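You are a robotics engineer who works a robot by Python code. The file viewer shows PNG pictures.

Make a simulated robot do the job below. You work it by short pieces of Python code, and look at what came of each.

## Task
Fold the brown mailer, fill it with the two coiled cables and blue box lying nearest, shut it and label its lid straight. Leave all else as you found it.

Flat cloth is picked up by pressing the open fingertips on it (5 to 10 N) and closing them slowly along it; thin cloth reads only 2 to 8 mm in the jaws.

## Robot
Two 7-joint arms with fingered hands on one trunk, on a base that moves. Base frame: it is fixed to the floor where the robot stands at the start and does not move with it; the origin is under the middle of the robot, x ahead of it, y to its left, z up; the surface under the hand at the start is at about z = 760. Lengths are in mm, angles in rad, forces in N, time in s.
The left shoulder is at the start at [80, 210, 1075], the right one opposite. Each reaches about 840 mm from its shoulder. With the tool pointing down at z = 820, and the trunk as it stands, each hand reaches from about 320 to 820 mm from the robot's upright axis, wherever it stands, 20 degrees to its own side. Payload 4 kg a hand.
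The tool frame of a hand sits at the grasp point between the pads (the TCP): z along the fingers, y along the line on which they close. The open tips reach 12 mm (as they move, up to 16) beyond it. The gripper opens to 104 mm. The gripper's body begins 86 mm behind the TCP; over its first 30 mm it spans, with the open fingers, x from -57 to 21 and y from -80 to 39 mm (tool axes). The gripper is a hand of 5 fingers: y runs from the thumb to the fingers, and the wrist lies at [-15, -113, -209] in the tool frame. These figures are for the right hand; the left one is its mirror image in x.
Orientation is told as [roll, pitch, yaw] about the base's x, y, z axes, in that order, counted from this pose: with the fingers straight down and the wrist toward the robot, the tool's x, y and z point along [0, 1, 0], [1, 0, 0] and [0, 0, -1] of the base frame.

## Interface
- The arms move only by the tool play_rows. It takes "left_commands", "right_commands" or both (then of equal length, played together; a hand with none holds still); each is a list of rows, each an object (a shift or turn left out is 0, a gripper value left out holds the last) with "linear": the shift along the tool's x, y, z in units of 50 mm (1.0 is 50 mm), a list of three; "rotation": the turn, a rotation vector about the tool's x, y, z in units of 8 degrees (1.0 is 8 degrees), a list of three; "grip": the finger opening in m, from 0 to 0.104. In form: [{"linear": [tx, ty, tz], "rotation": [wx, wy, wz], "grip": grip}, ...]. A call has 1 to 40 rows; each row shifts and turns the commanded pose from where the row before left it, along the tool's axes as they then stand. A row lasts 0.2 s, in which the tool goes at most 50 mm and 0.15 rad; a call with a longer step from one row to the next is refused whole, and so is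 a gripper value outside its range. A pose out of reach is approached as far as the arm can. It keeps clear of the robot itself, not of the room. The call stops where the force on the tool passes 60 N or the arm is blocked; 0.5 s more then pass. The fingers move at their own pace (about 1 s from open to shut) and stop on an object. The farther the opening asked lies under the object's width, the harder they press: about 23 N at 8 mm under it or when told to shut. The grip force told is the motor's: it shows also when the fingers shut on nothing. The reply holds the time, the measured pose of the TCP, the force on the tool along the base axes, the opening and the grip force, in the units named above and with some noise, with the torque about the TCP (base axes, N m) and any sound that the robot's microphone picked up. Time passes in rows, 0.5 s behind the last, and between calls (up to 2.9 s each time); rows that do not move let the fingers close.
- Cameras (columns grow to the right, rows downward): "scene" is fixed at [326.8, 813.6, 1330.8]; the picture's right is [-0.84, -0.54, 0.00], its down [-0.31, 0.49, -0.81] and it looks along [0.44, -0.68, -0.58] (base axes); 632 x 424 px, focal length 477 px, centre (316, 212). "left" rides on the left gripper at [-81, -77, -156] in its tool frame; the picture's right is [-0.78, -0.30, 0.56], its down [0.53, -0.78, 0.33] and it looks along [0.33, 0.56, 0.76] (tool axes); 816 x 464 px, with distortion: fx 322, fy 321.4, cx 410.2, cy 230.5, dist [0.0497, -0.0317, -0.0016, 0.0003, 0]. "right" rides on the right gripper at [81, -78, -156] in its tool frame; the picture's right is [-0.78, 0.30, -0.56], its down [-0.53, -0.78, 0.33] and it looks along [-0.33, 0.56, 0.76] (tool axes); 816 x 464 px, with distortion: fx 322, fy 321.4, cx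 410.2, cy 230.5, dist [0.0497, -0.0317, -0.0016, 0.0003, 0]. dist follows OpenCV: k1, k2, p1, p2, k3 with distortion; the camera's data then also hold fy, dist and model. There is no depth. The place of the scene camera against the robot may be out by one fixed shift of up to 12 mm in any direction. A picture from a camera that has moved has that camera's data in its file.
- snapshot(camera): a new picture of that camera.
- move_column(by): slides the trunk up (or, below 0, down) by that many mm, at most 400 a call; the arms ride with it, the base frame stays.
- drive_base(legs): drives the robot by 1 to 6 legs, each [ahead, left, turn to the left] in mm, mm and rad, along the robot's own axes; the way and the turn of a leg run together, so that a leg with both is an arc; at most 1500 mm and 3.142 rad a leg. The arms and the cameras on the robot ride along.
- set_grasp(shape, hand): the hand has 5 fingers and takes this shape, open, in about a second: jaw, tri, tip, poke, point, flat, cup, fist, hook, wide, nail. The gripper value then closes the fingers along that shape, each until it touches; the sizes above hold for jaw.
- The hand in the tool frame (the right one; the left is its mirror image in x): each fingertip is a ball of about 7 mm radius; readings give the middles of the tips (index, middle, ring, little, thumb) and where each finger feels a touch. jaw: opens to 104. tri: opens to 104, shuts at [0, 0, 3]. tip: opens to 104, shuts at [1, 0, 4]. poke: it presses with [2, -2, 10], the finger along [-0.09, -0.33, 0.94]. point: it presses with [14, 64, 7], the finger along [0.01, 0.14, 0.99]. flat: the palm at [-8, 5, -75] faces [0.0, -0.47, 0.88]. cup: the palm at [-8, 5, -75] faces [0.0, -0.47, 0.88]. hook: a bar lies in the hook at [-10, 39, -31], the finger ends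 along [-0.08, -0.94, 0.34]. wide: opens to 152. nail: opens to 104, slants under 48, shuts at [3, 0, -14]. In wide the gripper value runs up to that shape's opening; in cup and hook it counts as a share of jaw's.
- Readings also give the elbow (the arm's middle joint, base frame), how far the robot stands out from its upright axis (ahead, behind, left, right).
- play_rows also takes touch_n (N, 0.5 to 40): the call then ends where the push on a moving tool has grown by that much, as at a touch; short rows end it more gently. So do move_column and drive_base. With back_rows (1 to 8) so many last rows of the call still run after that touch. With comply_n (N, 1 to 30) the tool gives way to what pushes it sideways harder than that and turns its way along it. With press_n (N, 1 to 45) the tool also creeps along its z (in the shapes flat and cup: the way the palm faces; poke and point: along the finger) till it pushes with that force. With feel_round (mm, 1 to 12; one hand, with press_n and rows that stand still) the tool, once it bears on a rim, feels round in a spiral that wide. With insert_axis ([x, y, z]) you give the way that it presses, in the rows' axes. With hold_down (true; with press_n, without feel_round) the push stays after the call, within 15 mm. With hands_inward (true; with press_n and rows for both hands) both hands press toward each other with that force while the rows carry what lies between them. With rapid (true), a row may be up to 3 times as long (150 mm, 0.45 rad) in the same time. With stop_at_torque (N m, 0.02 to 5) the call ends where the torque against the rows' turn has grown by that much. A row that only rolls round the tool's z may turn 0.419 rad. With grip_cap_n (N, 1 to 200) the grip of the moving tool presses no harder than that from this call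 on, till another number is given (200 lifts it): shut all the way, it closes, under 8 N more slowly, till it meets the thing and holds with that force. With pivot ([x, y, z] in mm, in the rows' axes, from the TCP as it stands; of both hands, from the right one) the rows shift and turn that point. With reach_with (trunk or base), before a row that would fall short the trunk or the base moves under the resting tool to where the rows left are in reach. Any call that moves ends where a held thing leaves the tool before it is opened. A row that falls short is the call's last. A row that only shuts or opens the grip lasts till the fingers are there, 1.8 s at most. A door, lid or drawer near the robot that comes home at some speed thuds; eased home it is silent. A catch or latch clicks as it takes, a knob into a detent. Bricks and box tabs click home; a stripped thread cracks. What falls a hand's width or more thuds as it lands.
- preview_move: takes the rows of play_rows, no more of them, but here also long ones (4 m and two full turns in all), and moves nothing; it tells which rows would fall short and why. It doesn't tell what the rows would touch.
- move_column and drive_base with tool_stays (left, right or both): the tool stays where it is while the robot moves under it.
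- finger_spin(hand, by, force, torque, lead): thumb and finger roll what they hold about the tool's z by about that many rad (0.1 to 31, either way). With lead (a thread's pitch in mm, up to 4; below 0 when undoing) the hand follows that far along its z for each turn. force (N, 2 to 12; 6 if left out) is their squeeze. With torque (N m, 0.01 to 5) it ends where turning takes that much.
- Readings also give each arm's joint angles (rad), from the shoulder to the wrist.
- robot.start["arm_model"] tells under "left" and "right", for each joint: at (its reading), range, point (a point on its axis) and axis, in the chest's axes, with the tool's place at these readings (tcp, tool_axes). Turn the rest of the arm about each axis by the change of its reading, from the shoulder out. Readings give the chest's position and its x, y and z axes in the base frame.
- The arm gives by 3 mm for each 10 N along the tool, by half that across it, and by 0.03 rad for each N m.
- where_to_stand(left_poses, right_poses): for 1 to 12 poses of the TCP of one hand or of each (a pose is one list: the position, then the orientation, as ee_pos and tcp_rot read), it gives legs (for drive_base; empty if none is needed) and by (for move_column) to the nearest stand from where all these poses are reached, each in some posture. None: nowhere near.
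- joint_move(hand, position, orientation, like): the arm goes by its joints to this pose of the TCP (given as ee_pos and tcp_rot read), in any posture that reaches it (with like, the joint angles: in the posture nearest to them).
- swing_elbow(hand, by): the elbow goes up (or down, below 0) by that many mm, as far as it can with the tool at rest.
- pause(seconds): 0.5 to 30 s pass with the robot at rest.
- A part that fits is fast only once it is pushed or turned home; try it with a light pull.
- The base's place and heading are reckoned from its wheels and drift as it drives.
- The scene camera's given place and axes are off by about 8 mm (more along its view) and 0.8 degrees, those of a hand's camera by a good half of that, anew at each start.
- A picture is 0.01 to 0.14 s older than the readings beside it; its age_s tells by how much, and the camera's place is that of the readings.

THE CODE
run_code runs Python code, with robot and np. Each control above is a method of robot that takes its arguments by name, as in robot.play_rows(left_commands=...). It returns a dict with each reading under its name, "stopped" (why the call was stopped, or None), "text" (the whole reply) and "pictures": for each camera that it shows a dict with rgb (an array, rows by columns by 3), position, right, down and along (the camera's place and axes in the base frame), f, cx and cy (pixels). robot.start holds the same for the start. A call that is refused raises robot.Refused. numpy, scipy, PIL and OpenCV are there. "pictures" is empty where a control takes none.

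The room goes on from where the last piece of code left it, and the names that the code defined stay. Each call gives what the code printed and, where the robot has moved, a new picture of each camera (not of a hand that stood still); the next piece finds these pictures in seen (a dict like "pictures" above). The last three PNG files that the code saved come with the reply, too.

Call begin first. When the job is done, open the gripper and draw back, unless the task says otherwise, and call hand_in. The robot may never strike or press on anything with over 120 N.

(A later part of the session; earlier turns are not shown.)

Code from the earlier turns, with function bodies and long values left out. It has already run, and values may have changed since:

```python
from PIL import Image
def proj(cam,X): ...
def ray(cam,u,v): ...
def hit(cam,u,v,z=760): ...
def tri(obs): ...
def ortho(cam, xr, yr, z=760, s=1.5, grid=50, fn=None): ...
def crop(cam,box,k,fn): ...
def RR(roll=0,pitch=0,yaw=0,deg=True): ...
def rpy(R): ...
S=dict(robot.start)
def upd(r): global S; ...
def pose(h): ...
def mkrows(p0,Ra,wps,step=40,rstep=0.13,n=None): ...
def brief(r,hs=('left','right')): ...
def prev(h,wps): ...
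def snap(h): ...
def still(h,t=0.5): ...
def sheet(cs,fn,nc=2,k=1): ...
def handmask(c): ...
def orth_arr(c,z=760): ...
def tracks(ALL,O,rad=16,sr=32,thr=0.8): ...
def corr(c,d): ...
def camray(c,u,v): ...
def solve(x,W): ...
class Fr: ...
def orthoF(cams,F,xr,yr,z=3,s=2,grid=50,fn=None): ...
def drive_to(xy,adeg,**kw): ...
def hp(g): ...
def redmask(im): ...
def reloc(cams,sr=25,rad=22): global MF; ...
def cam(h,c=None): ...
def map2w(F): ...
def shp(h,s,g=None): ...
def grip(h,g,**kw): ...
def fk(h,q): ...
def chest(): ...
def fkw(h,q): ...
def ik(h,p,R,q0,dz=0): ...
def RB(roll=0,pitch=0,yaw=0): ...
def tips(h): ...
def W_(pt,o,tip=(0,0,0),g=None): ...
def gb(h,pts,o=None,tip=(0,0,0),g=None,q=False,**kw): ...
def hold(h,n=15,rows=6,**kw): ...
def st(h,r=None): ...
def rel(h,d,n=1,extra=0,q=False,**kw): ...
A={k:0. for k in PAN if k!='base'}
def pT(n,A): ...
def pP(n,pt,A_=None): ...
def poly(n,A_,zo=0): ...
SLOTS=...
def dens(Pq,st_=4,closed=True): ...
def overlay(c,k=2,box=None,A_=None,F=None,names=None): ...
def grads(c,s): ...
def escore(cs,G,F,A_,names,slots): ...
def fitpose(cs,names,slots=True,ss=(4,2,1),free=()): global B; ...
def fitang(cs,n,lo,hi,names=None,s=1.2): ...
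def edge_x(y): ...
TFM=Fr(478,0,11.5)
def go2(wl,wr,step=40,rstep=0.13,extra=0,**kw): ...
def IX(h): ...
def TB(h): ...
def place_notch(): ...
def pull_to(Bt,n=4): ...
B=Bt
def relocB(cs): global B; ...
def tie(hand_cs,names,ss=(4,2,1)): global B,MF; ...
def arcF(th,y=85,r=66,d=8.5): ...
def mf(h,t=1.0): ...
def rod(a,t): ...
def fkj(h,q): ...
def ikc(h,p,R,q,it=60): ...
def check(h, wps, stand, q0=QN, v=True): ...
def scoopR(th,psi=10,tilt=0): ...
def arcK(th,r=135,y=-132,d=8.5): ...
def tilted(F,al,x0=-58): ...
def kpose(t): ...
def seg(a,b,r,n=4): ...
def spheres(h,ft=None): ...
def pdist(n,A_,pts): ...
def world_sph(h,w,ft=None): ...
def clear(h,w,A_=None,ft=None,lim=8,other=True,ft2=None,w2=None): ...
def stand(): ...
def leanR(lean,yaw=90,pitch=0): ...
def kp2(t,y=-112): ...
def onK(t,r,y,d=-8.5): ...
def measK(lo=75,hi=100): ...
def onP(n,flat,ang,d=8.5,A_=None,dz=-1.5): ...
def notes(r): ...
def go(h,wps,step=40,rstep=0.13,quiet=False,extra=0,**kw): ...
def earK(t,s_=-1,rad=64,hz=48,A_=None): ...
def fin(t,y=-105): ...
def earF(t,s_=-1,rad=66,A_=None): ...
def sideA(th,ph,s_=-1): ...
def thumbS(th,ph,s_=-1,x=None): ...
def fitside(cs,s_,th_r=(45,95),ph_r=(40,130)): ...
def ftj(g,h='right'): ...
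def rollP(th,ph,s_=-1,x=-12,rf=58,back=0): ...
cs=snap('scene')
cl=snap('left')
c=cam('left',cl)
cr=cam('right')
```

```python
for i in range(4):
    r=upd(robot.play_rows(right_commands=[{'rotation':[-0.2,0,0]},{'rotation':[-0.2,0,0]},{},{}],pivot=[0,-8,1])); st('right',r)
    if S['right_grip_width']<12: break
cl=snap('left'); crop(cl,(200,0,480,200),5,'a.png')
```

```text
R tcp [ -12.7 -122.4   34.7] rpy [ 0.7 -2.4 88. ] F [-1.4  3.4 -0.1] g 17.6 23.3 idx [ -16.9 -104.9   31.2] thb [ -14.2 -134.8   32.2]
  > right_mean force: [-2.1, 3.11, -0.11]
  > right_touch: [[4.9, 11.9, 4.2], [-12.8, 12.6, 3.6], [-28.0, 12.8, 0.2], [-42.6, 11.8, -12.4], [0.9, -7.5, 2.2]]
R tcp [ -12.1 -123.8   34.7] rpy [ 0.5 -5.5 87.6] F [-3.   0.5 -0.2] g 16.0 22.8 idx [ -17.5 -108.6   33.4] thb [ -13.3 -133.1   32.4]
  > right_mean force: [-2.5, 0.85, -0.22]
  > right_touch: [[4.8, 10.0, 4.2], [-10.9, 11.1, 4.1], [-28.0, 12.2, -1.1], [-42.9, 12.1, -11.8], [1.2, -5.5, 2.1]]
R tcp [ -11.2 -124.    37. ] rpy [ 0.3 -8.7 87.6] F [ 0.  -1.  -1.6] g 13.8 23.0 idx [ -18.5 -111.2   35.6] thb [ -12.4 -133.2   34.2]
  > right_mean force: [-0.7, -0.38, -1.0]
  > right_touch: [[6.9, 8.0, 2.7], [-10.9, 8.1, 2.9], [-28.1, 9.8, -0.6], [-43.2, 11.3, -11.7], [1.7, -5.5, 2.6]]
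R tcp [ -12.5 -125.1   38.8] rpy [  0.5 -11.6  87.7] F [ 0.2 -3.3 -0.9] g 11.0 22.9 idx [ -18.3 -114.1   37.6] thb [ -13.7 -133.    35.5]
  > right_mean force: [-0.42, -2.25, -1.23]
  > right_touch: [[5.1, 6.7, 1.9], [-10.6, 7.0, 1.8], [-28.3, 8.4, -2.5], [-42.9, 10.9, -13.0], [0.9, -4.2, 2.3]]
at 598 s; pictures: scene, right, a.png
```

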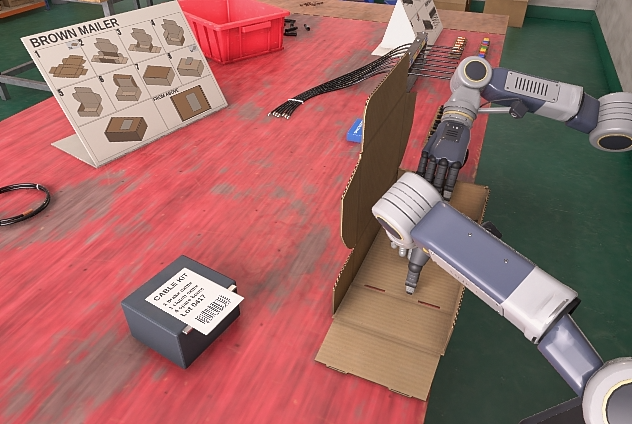

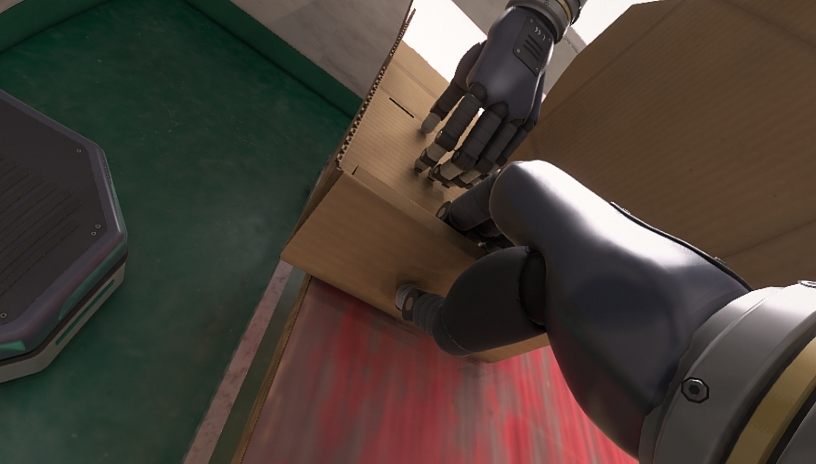

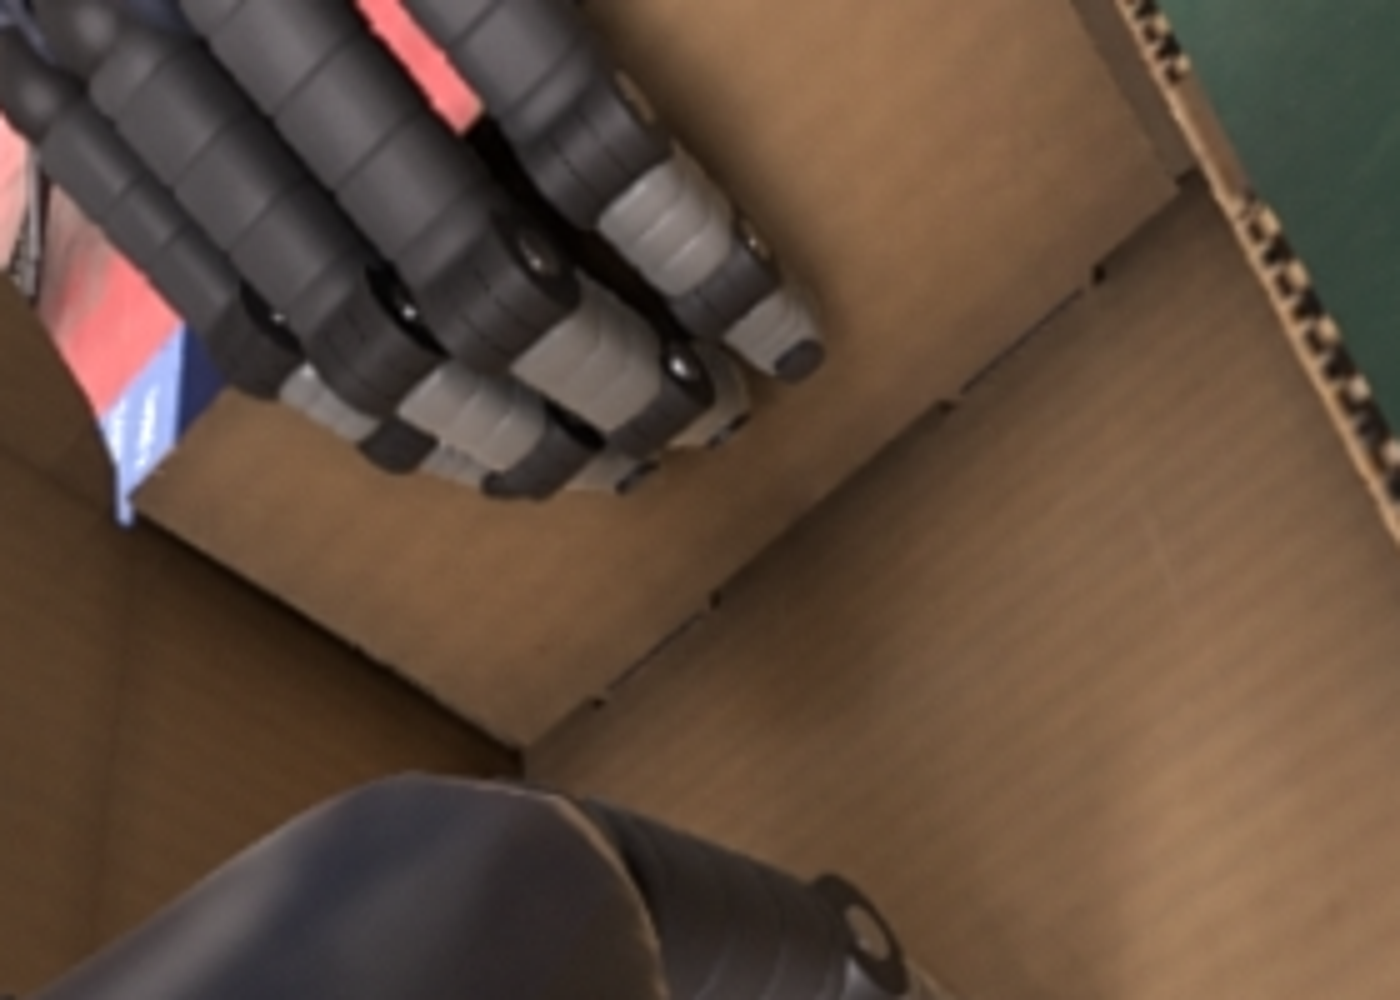

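```python
for i in range(2):
    r=upd(robot.play_rows(right_commands=[{'rotation':[-0.15,0,0]},{'rotation':[-0.15,0,0]},{},{}],pivot=[0,-5,2])); st('right',r)
    if 'click' in r['text']: break
cl=snap('left'); crop(cl,(200,0,480,200),5,'a.png')
```

```text
R tcp [ -12.5 -124.9   38.5] rpy [  0.6 -14.4  87.6] F [ 1.  -2.2 -2. ] g 10.1 23.2 idx [ -18.7 -114.3   38.1] thb [ -13.7 -132.7   34.8]
  > right_mean force: [1.4, -3.22, -1.43]
  > right_touch: [[6.6, 6.4, 1.7], [-10.9, 5.5, 1.9], [-28.5, 8.4, -2.6], [-41.6, 11.8, -13.4], [1.0, -4.3, 1.6]]
R tcp [ -12.5 -124.9   38.5] rpy [  0.6 -16.3  87.8] F [ 0.5 -2.6 -2.5] g 10.1 22.9 idx [ -18.7 -114.3   38.5] thb [ -13.8 -133.3   35.5]
  > right_mean force: [0.05, -2.03, -1.88]
  > right_touch: [[5.7, 6.8, 1.9], [-11.2, 6.1, 1.3], [-27.9, 9.6, -2.7], [-41.6, 12.2, -13.0], [0.5, -3.7, 2.6]]
at 600 s; pictures: scene, right, a.png
```

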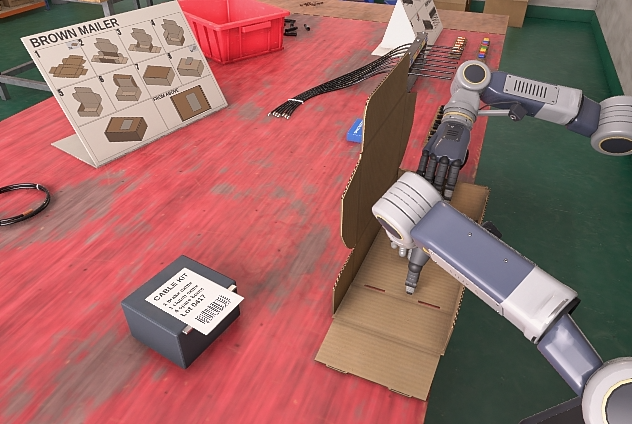

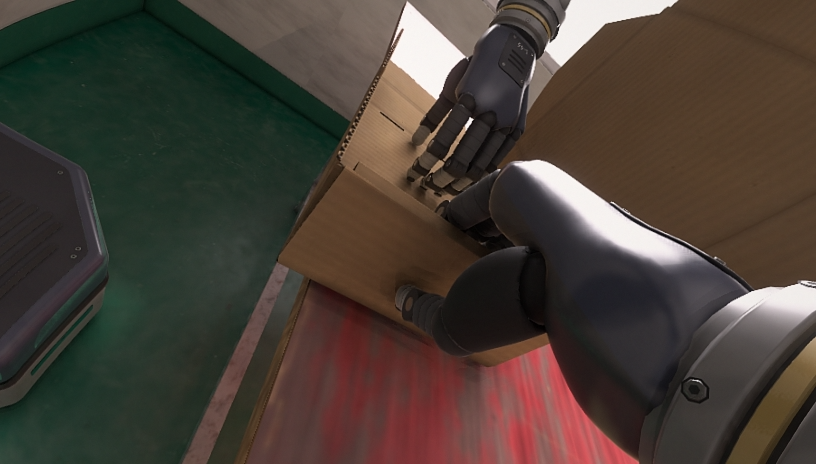

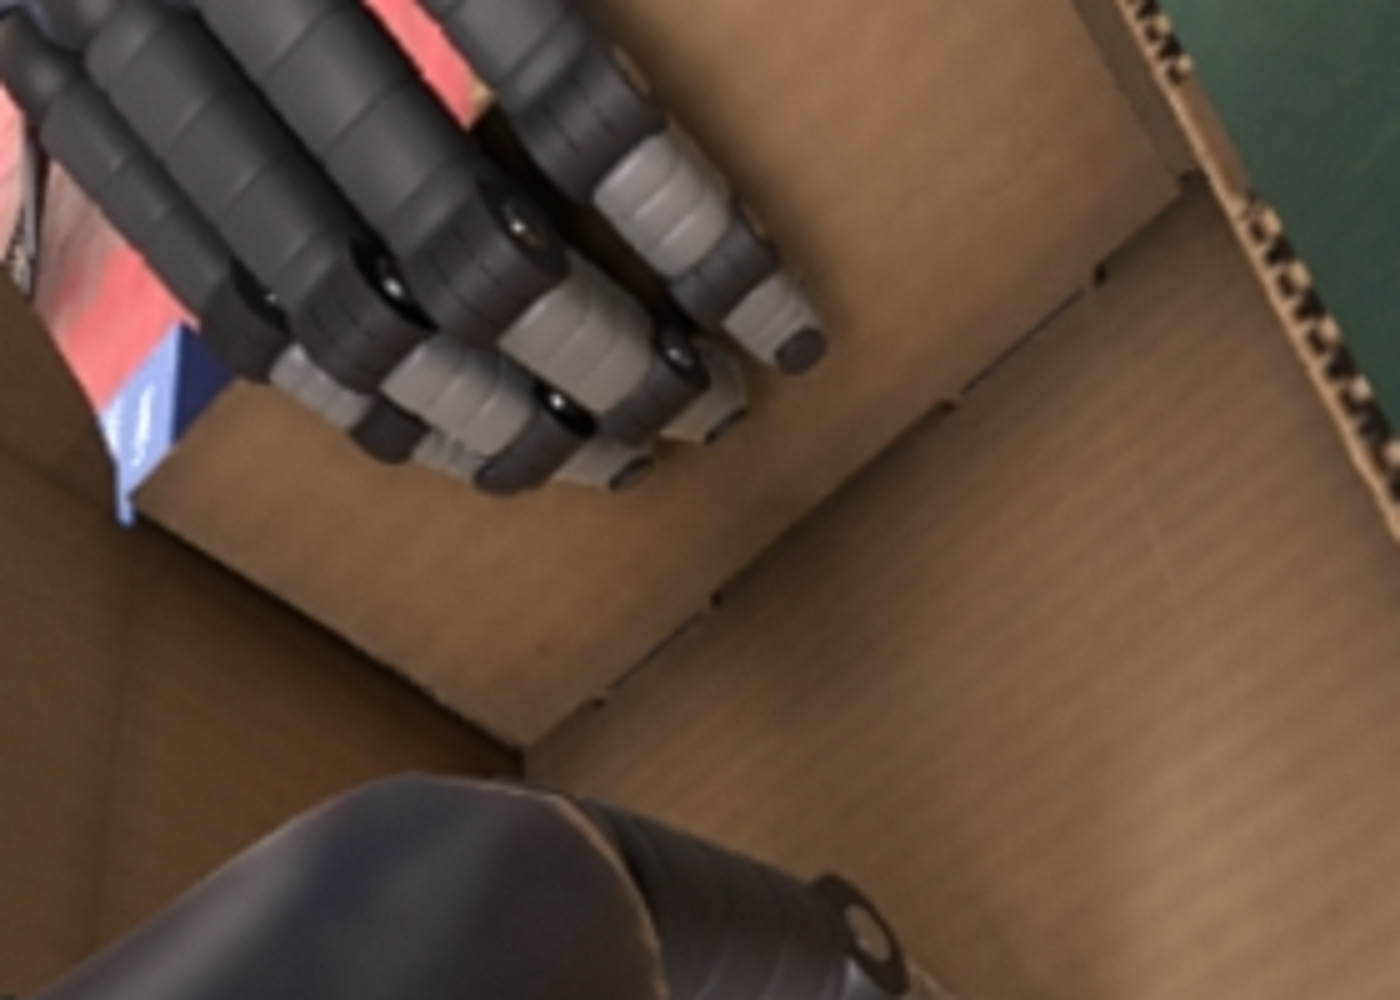

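```python
r=rel('right',[0,-2.5,0],1,extra=2)
for i in range(4):
    r=upd(robot.play_rows(right_commands=[{'rotation':[0.2,0,0]},{'rotation':[0.2,0,0]},{},{}],pivot=[0,-5,2])); st('right',r)
    if 'click' in r['text']: break
cl=snap('left'); crop(cl,(200,0,480,200),5,'a.png')
```

```text
R tcp [ -13.  -125.2   38.8] rpy [  0.6 -16.3  87.9] F [-0.1  3.4 -2.8] g 10.1 23.1 idx [ -19.3 -114.6   38.8] thb [ -13.3 -132.9   35.6]
  > right_mean force: [0.11, 1.5, -2.79]
  > right_touch: [[7.1, 5.9, 2.1], [-10.7, 6.5, 2.2], [-27.7, 9.2, -2.9], [-42.1, 12.3, -13.2], [0.5, -3.7, 1.8]]
R tcp [ -12.4 -125.8   38.8] rpy [  0.6 -13.6  88. ] F [-1.4  2.7 -1.7] g 10.2 23.2 idx [ -19.3 -114.4   38.2] thb [ -12.7 -133.6   36. ]
  > right_mean force: [-0.84, 2.01, -1.41]
  > right_touch: [[6.5, 6.0, 1.9], [-10.9, 6.7, 1.6], [-28.5, 8.7, -1.7], [-41.9, 11.8, -12.3], [0.4, -2.9, 1.8]]
R tcp [ -12.4 -126.    38.5] rpy [  0.4 -10.8  87.6] F [-0.9  2.3 -1.7] g 9.3 22.9 idx [ -19.3 -114.6   37.3] thb [ -12.8 -134.    36.1]
  > right_mean force: [-1.55, 2.0, -1.59]
  > right_touch: [[7.2, 6.8, 1.8], [-11.2, 7.2, 2.2], [-27.8, 9.3, -2.6], [-41.9, 10.3, -13.2], [1.7, -3.3, 2.7]]
R tcp [ -12.3 -125.9   38.5] rpy [ 0.5 -7.4 88. ] F [-0.9  3.1  0.3] g 9.2 23.1 idx [ -19.3 -114.6   36.7] thb [ -12.6 -134.    36.5]
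  > right_mean force: [-1.19, 1.92, -1.42]
  > right_touch: [[6.8, 5.9, 3.5], [-11.3, 7.1, 2.7], [-27.4, 7.4, -1.4], [-42.1, 9.7, -13.3], [1.0, -2.5, 1.6]]
R tcp [ -12.3 -125.8   38.5] rpy [ 0.4 -4.1 87.9] F [-1.2  2.5 -1.3] g 9.0 23.7 idx [ -19.2 -114.6   36. ] thb [ -13.8 -134.3   35.5]
  > right_mean force: [-0.73, 3.26, -0.83]
  > right_touch: [[6.2, 6.7, 3.3], [-11.0, 6.9, 3.6], [-27.3, 8.6, -0.6], [-41.7, 8.7, -13.2], [1.5, -2.7, 1.7]]
at 604 s; pictures: scene, right, a.png
```

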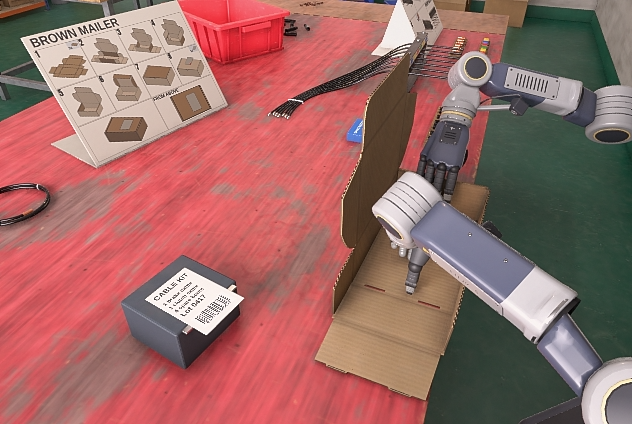

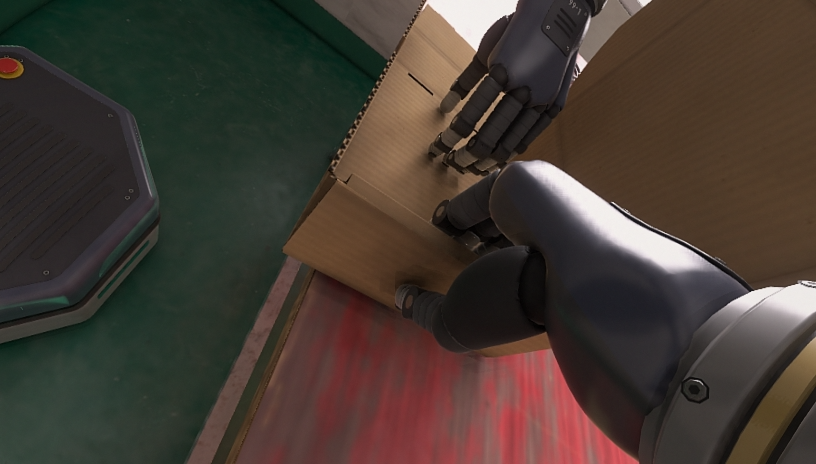

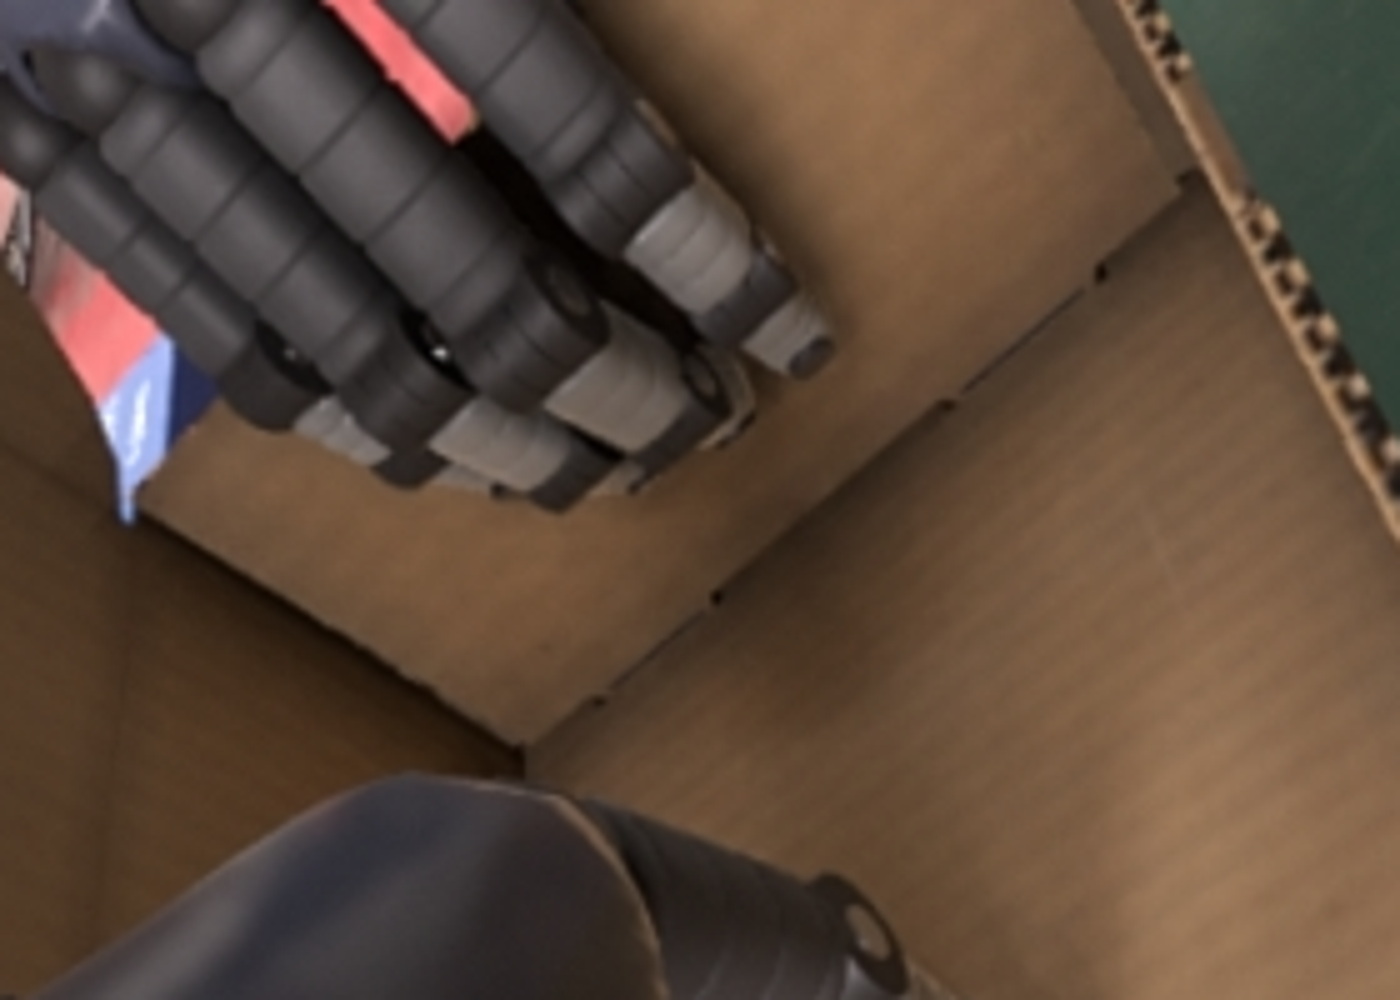

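```python
r=upd(robot.play_rows(right_commands=[{'rotation':[0.25,0,0]},{'rotation':[0.25,0,0]},{},{}],pivot=[0,-5,2])); st('right',r)
r=rel('right',[0,0,-6],2,extra=2)
print(r['text'])
cl=snap('left'); crop(cl,(260,20,480,180),6,'a.png')
```

```text
R tcp [ -12.2 -125.6   38.6] rpy [ 0.3 -0.2 87.6] F [-0.4  2.2 -0.9] g 9.0 22.9 idx [ -19.  -114.6   35.4] thb [ -13.8 -134.2   36.2]
  > right_mean force: [-0.57, 2.3, -0.44]
  > right_touch: [[6.5, 5.4, 3.1], [-10.1, 7.2, 3.1], [-27.0, 8.5, -0.9], [-41.6, 8.4, -12.8], [0.6, -3.1, 2.2]]
R tcp [ -10.6 -125.3   33.8] rpy [ 0.3 -0.2 87.6] F [-1.5  0.   0.8] g 7.5 23.2 idx [ -14.9 -115.    29.7] thb [ -12.2 -134.    31.4]
  > right_mean force: [-1.37, 0.29, 0.2]
  > right_touch: [[5.3, 5.7, 4.2], [-11.4, 6.4, 3.1], [-27.2, 7.1, -1.2], [-42.1, 7.2, -12.9], [1.1, -2.8, 1.5]]
clock: 605.7
left_ee_pos: [496.3, 234.5, 774.5]
left_tcp_rot: [0.003, -0.004, -1.335]
left_force: [0.3, -0.2, 19.5]
left_mean force: [-0.16, -0.36, 20.34]
left_still pressing with: 22
left_ft_torque: [0.11, 0.09, 0.04]
left_grip_width: 59.3
left_grip_force: 0.2
left_shape: jaw
left_fingertips: [[-5.3, 36.1, 4.6], [10.5, 36.9, 3.9], [27.4, 37.6, 0.4], [43.7, 39.0, -12.5], [0.7, -39.8, 3.2]]
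left_touch: [[-10.1, 38.0, 11.9], [7.6, 35.7, 12.2], -, -, [-3.9, -42.9, 10.5]]
left_joint angles: [0.497, 0.899, -1.051, 1.201, 1.311, -1.361, -1.04]
left_elbow: [207.3, 453.3, 926.8]
right_ee_pos: [521.1, 40.9, 796.8]
right_tcp_rot: [0.006, -0.004, 1.678]
right_force: [-1.5, -0.2, 0.8]
right_mean force: [-1.37, 0.29, 0.2]
right_ft_torque: [0.05, 0.04, 0.14]
right_grip_width: 7.5
right_grip_force: 23.2
right_shape: jaw
right_fingertips: [[4.7, 10.1, 4.2], [-10.5, 10.9, 2.5], [-27.5, 13.3, -0.8], [-42.1, 13.5, -12.8], [1.2, -8.7, 2.4]]
right_touch: [[5.3, 5.7, 4.2], [-11.4, 6.4, 3.1], [-27.2, 7.1, -1.2], [-42.1, 7.2, -12.9], [1.1, -2.8, 1.5]]
right_joint angles: [0.562, 0.916, -0.97, 1.21, 1.332, -1.517, -1.14]
right_elbow: [295.0, -220.0, 928.8]
right joints allow a turn about the tool's z of: [2.618, -1.92]
trunk travel left (down, up): [-497.0, 343.0]
robot x, y, heading: [-17.3, 83.8, 0.144]
stands out: [592.0, 270.0, 410.0, 421.0]
chest position: [-16.0, 84.7, 1121.9]
chest axes: [[0.9896, 0.144, -0.0007], [-0.144, 0.9896, 0.0004], [0.0007, -0.0003, 1.0]]
at 606 s; pictures: scene, right, a.png
```

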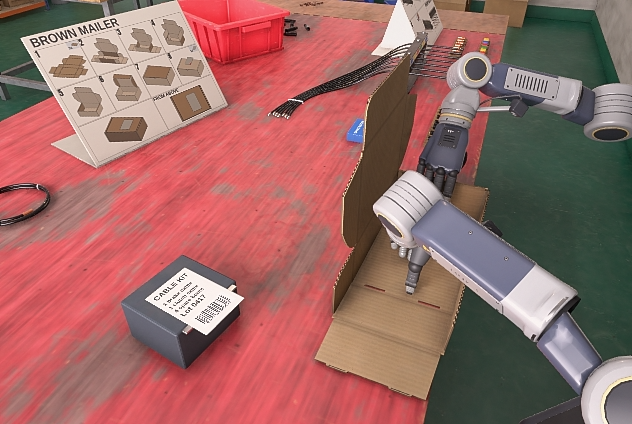

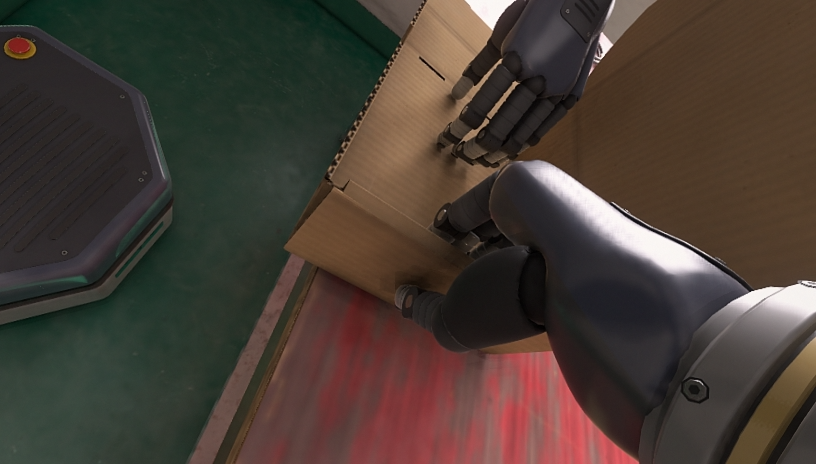

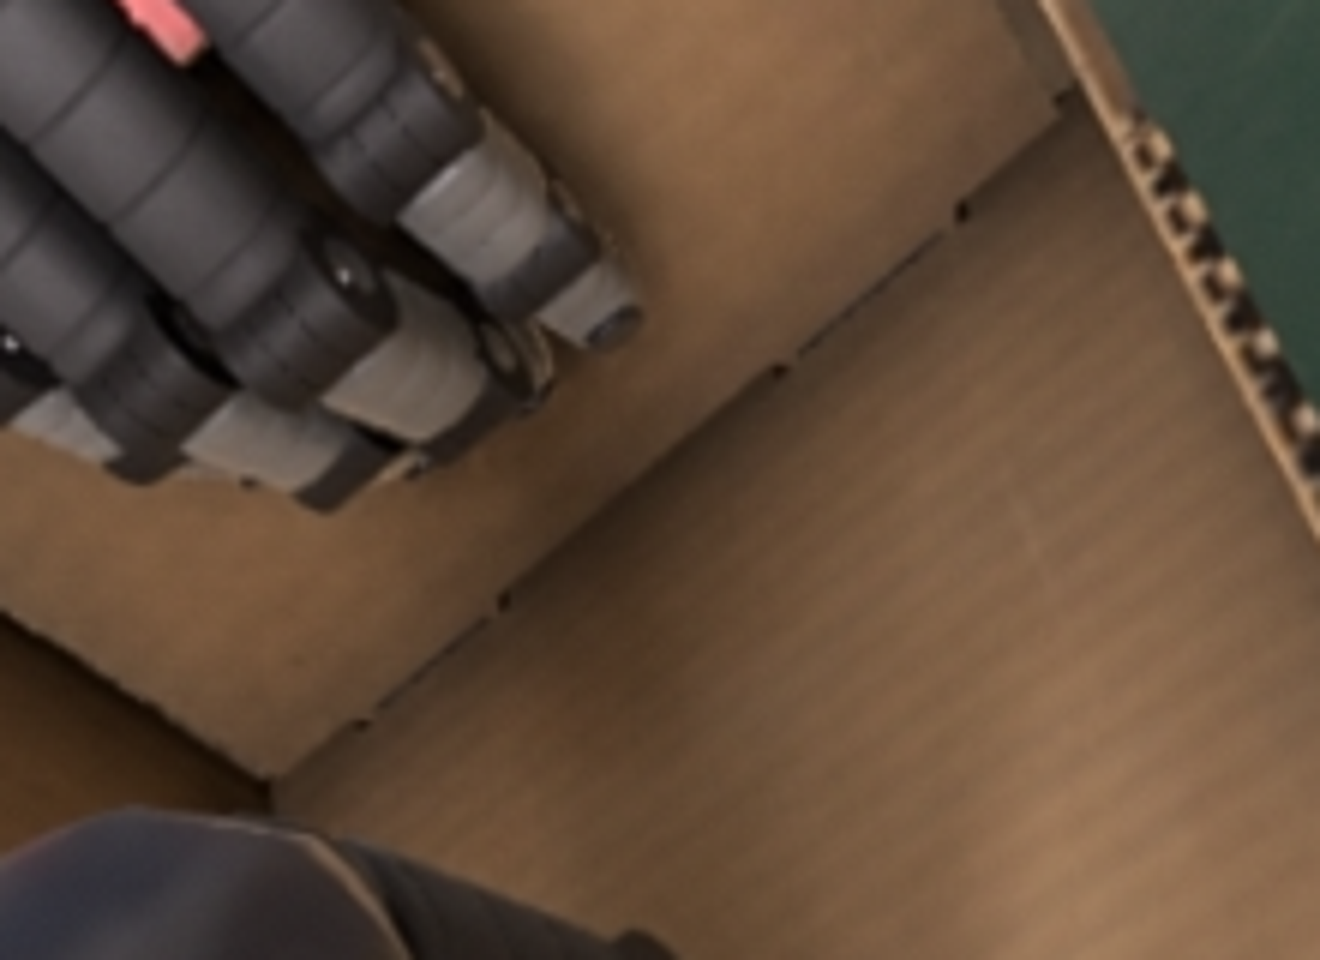

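```python
r=grip('right',50); notes(r); st('right',r)
cl=still('left'); crop(cl,(260,20,480,180),6,'a.png')
c=cam('left',cl); overlay(c,6,(260,20,480,180),names=['base','IR']).save('b.png')
```

```text
>> heard: click, click, click, click
R tcp [ -12.  -127.2   30.9] rpy [ 0.3  0.  87.5] F [-0.1 -0.3 -0.5] g 48.9 0.1 idx [-16.5 -95.   26.9] thb [ -13.7 -159.7   27.6]
  > right_mean force: [-0.31, 0.31, 0.38]
  > heard: click, click, click, click
at 608 s; pictures: scene, right, a.png, b.png
```

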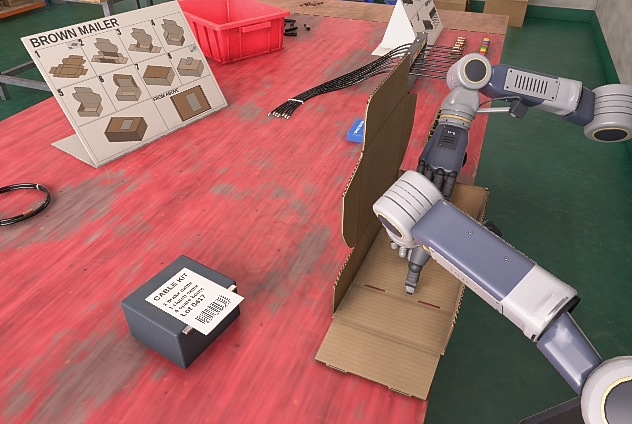

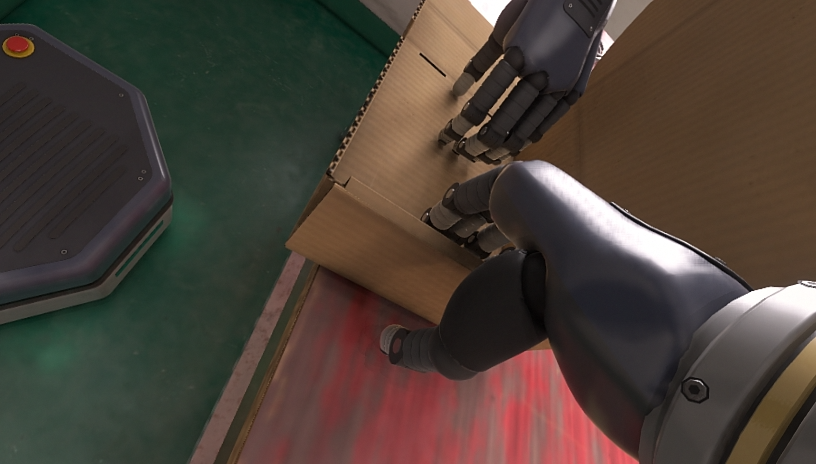

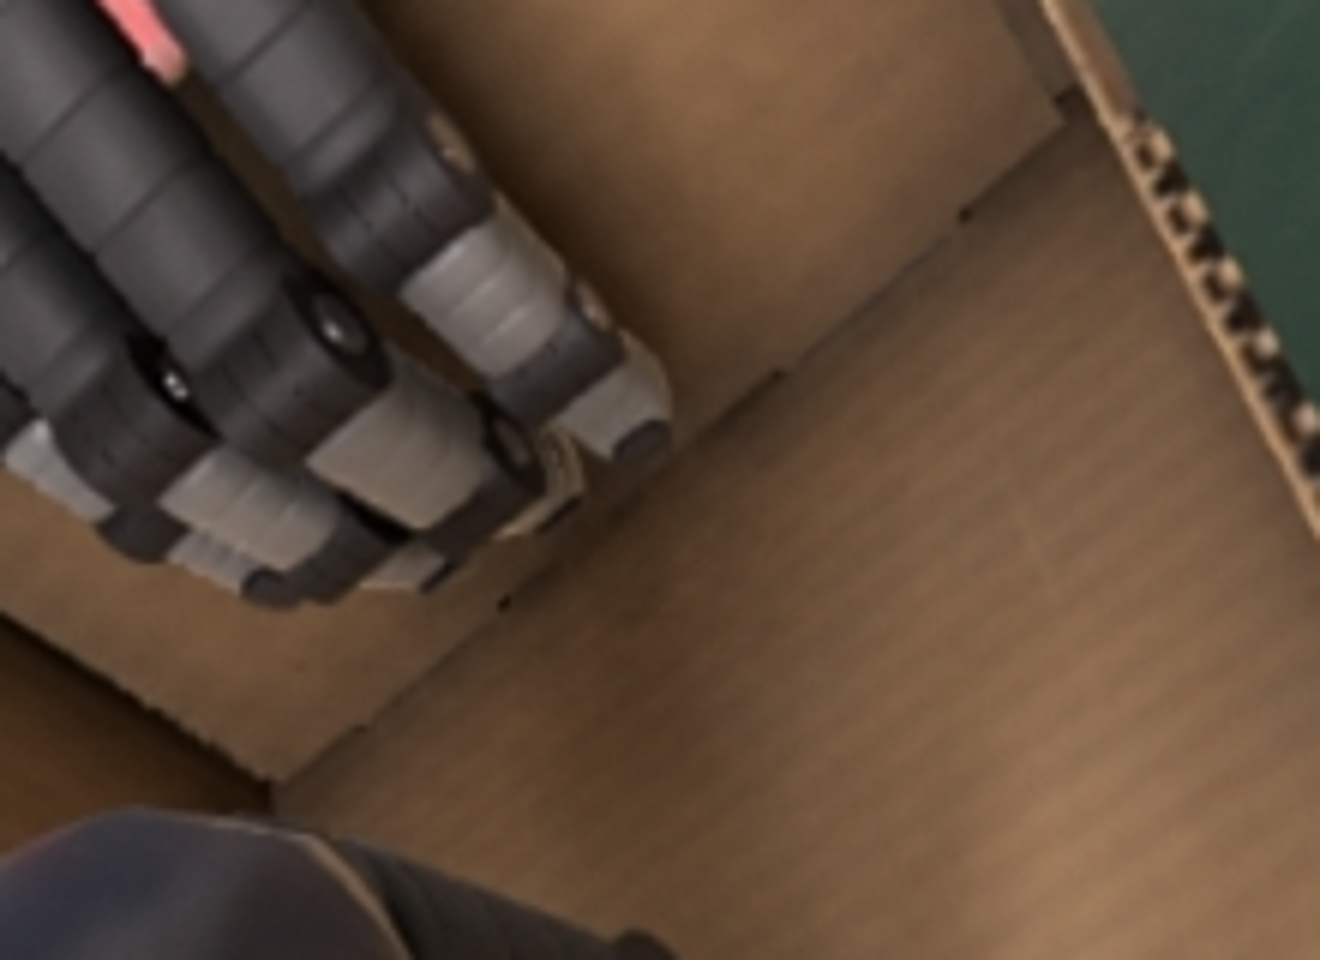

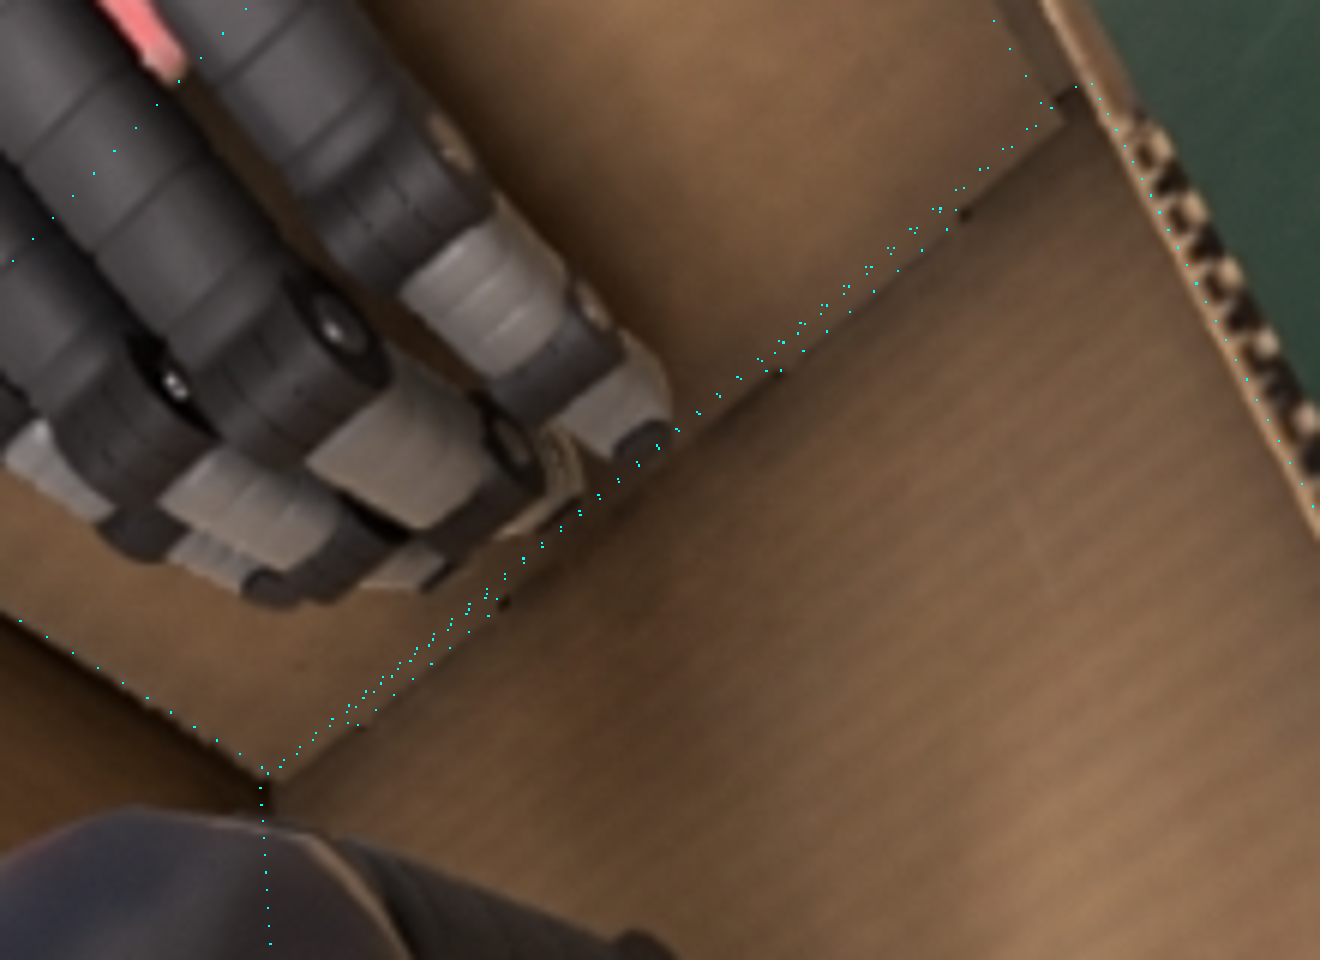

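```python
gb('right',[(-12,-127,125)],RB(0,0,88))
gb('right',[(-12,-110,170)],RB(0,0,80))
ft=np.array(S['left_fingertips'])
for x in (-50,-60,-68,-74):
    for o in ((0,0,-85),(0,0,-90)):
        print(x,o,clear('left',W_((x,75,20),o),ft=ft))
for x in (-68,-74,-90):
    w=W_((x,75,20),leanR(12,-88,0)); print(x,clear('left',w,ft=ft))
prev('left',[W_((-8,70,20),(0,0,-85)),W_((-90,75,20),leanR(12,-88,0))])
cr=cam('right',still('right')); overlay(cr,2).save('a.png')
```

```text
R tcp [ -11.1 -126.5  125.5] rpy [ 0.3 -0.2 87.9] F [-0.2  0.1  0. ] g 48.9 0.0 idx [-15.8 -94.4 121.6] thb [ -12.5 -159.   122.1]
R tcp [ -14.2 -110.2  171.2] rpy [-0.1 -0.1 80.2] F [ 0.5 -1.   0.3] g 48.9 0.0 idx [-14.6 -77.8 167.3] thb [ -20.  -142.3  167.8]
-50 (0, 0, -85) {'idxT-base': 5, 'midT-base': 6, 'thbT-base': 7}
-50 (0, 0, -90) {'idxT-base': 5, 'midT-base': 6, 'thbT-base': 7}
-60 (0, 0, -85) {'idxT-base': 5, 'midT-base': 6, 'thbT-base': 7, 'thb-F': -1, 'thb-eFL': 0}
-60 (0, 0, -90) {'idxT-base': 5, 'midT-base': 6, 'thbT-base': 7, 'idx-F': 7, 'thb-F': 3, 'thb-eFL': 4}
-68 (0, 0, -85) {'idxT-base': 5, 'midT-base': 6, 'thbT-base': 7, 'idx-F': 3, 'idxT-F': 6, 'thb-F': -8, 'thbT-F': 6, 'thb-eFL': -7}
-68 (0, 0, -90) {'idxT-base': 5, 'midT-base': 6, 'thbT-base': 7, 'idx-F': -1, 'idxT-F': 3, 'thb-F': -4, 'thb-eFL': -4}
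-74 (0, 0, -85) {'idxT-base': 5, 'midT-base': 6, 'thbT-base': 7, 'idx-F': -3, 'idxT-F': 0, 'thb-F': -13, 'thbT-F': 0, 'thb-eFL': -11, 'thbT-eFL': 5}
-74 (0, 0, -90) {'idxT-base': 5, 'midT-base': 6, 'thbT-base': 7, 'idx-F': -7, 'idxT-F': -3, 'thb-F': -10, 'thbT-F': 3, 'thb-eFL': -9, 'thbT-eFL': 7}
-68 {'idxT-base': 6, 'midT-base': 4, 'ringT-base': 4, 'thbT-base': 7, 'idx-F': 5, 'idxT-F': 3, 'thb-F': 7, 'thbT-F': 7, 'thb-eFL': 7, 'midT-table': 7, 'ringT-table': 7}
-74 {'idxT-base': 6, 'midT-base': 4, 'ringT-base': 4, 'thbT-base': 7, 'idx-F': -1, 'idxT-F': -3, 'thb-F': 1, 'thbT-F': 1, 'thb-eFL': 2, 'thbT-eFL': 6, 'midT-table': 7, 'ringT-table': 7}
-90 {'midT-base': 4, 'ringT-base': 4, 'idx-F': -10, 'idxT-F': 2, 'mid-F': -1, 'midT-F': -3, 'thb-F': -13, 'thbT-F': -2, 'thb-eFL': -11, 'thbT-eFL': 4, 'ringT-table': 7}
every row is in reach
left fingertips at the last pose, as now bent (base frame): [[411.0, 192.0, 769.0], [427.0, 194.0, 765.0], [444.0, 197.0, 766.0], [462.0, 199.0, 774.0], [403.0, 267.0, 769.0]]
at 611 s; pictures: scene, right, a.png
```

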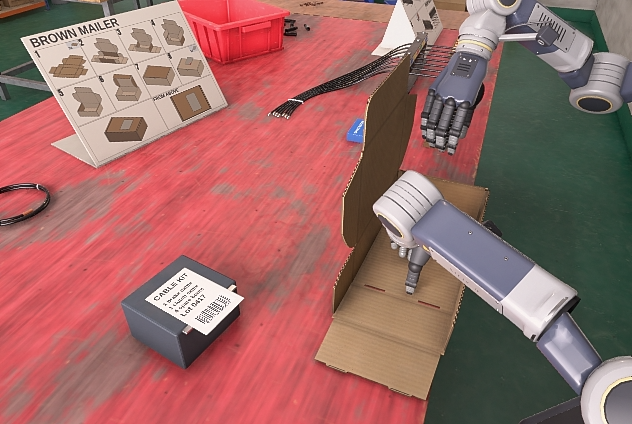

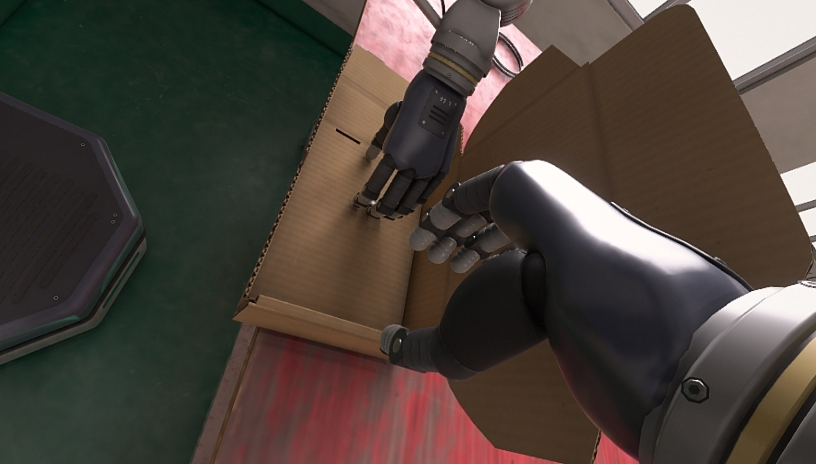

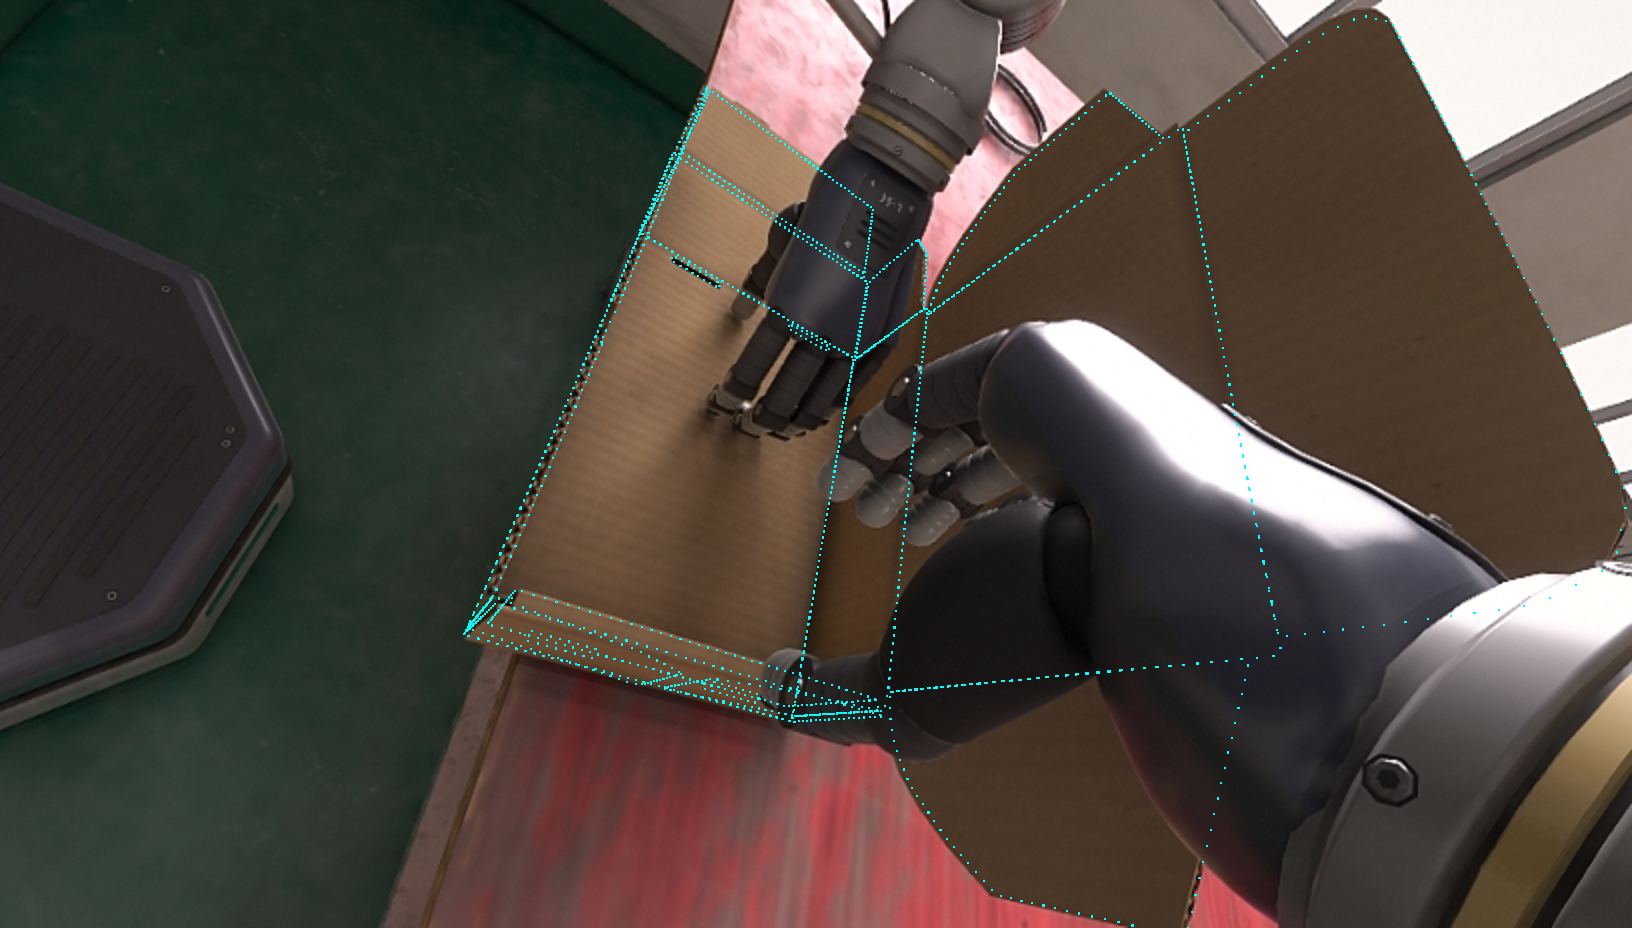

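```python
gb('left',[(-8,70,22)],RB(0,0,-85))
gb('left',[(-66,72,21)],leanR(13,-85,0),step=20)
gb('left',[(-73,72,21)],leanR(13,-85,0),step=4)
gb('left',[(-89.5,71,21)],leanR(13,-81.6,0),step=4)
gb('left',[(-55,70,35)],leanR(8,-84,0),step=15)
gb('left',[(-40,100,150)],RB(0,0,-80))
cl=cam('left',still('left')); cr=cam('right')
A.update(F=90,K=90,eFR=90,eKR=90)
o=B.w([-13,0,0]); B=Fr(o[0],o[1],B.a+3.4)
fitpose([cl,cr],['base','F','K','lid','T','SL','IL','dL','dR','SR','eKL'],free=('F','K','lid'))
sheet([overlay(cl,1.5),overlay(cr,1.5)],'a.png',nc=1)
print(map2w(TFM).l(B.o),B.a-map2w(TFM).a)
```

```text
STOPPED: stopped in row 1 (left hand): the held thing left the tool; the commanded pose is now the measured one
L tcp [-8.8 71.3 13.4] rpy [ -0.2  -0.4 -84.8] F [ 1.4 -0.   0. ] g 59.4 0.0 idx [-12.   33.7  10.5] thb [-12.5 109.2  10.1]
  STOPPED: stopped in row 1 (left hand): the held thing left the tool; the commanded pose is now the 
L tcp [-66.5  73.5  20.7] rpy [-12.8   1.  -85. ] F [0.3 0.3 0.2] g 59.4 0.1 idx [-70.3  35.9  18.4] thb [-70.6 111.4  18.5]
L tcp [-73.4  71.1  19.9] rpy [-13.    1.6 -85.6] F [0.4 0.2 0.5] g 59.4 0.0 idx [-77.7  33.6  17.2] thb [-77.2 109.1  18.1]
  > left_touch: [-, -, -, -, [-6.9, -38.2, 5.2]]
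L tcp [-88.5  72.1  22.1] rpy [-12.7   1.6 -81.5] F [ 0.1 -0.2  0.3] g 59.5 0.1 idx [-90.1  34.5  19.4] thb [-95.  109.8  20.3]
L tcp [-55.   68.2  34. ] rpy [ -8.4   0.7 -84.3] F [-0.1  0.5  0.5] g 59.6 0.0 idx [-58.3  30.6  31.3] thb [-59.4 106.1  31.5]
L tcp [-42.2 101.  149.8] rpy [  0.2   0.1 -80.1] F [-1.  -0.  -1.3] g 59.6 0.1 idx [-42.3  63.3 146.5] thb [-49.  138.5 146.8]
shift [0.1 2. ] turn -0.25 Fr(499.7,166.4,11.71,763.0) {'F': np.float64(88.3), 'K': np.float64(89.2), 'lid': np.float64(0.8)}
[ 52.71392659 160.73228366   0.        ] -0.20449771425751528
at 618 s; pictures: scene, left, a.png
```

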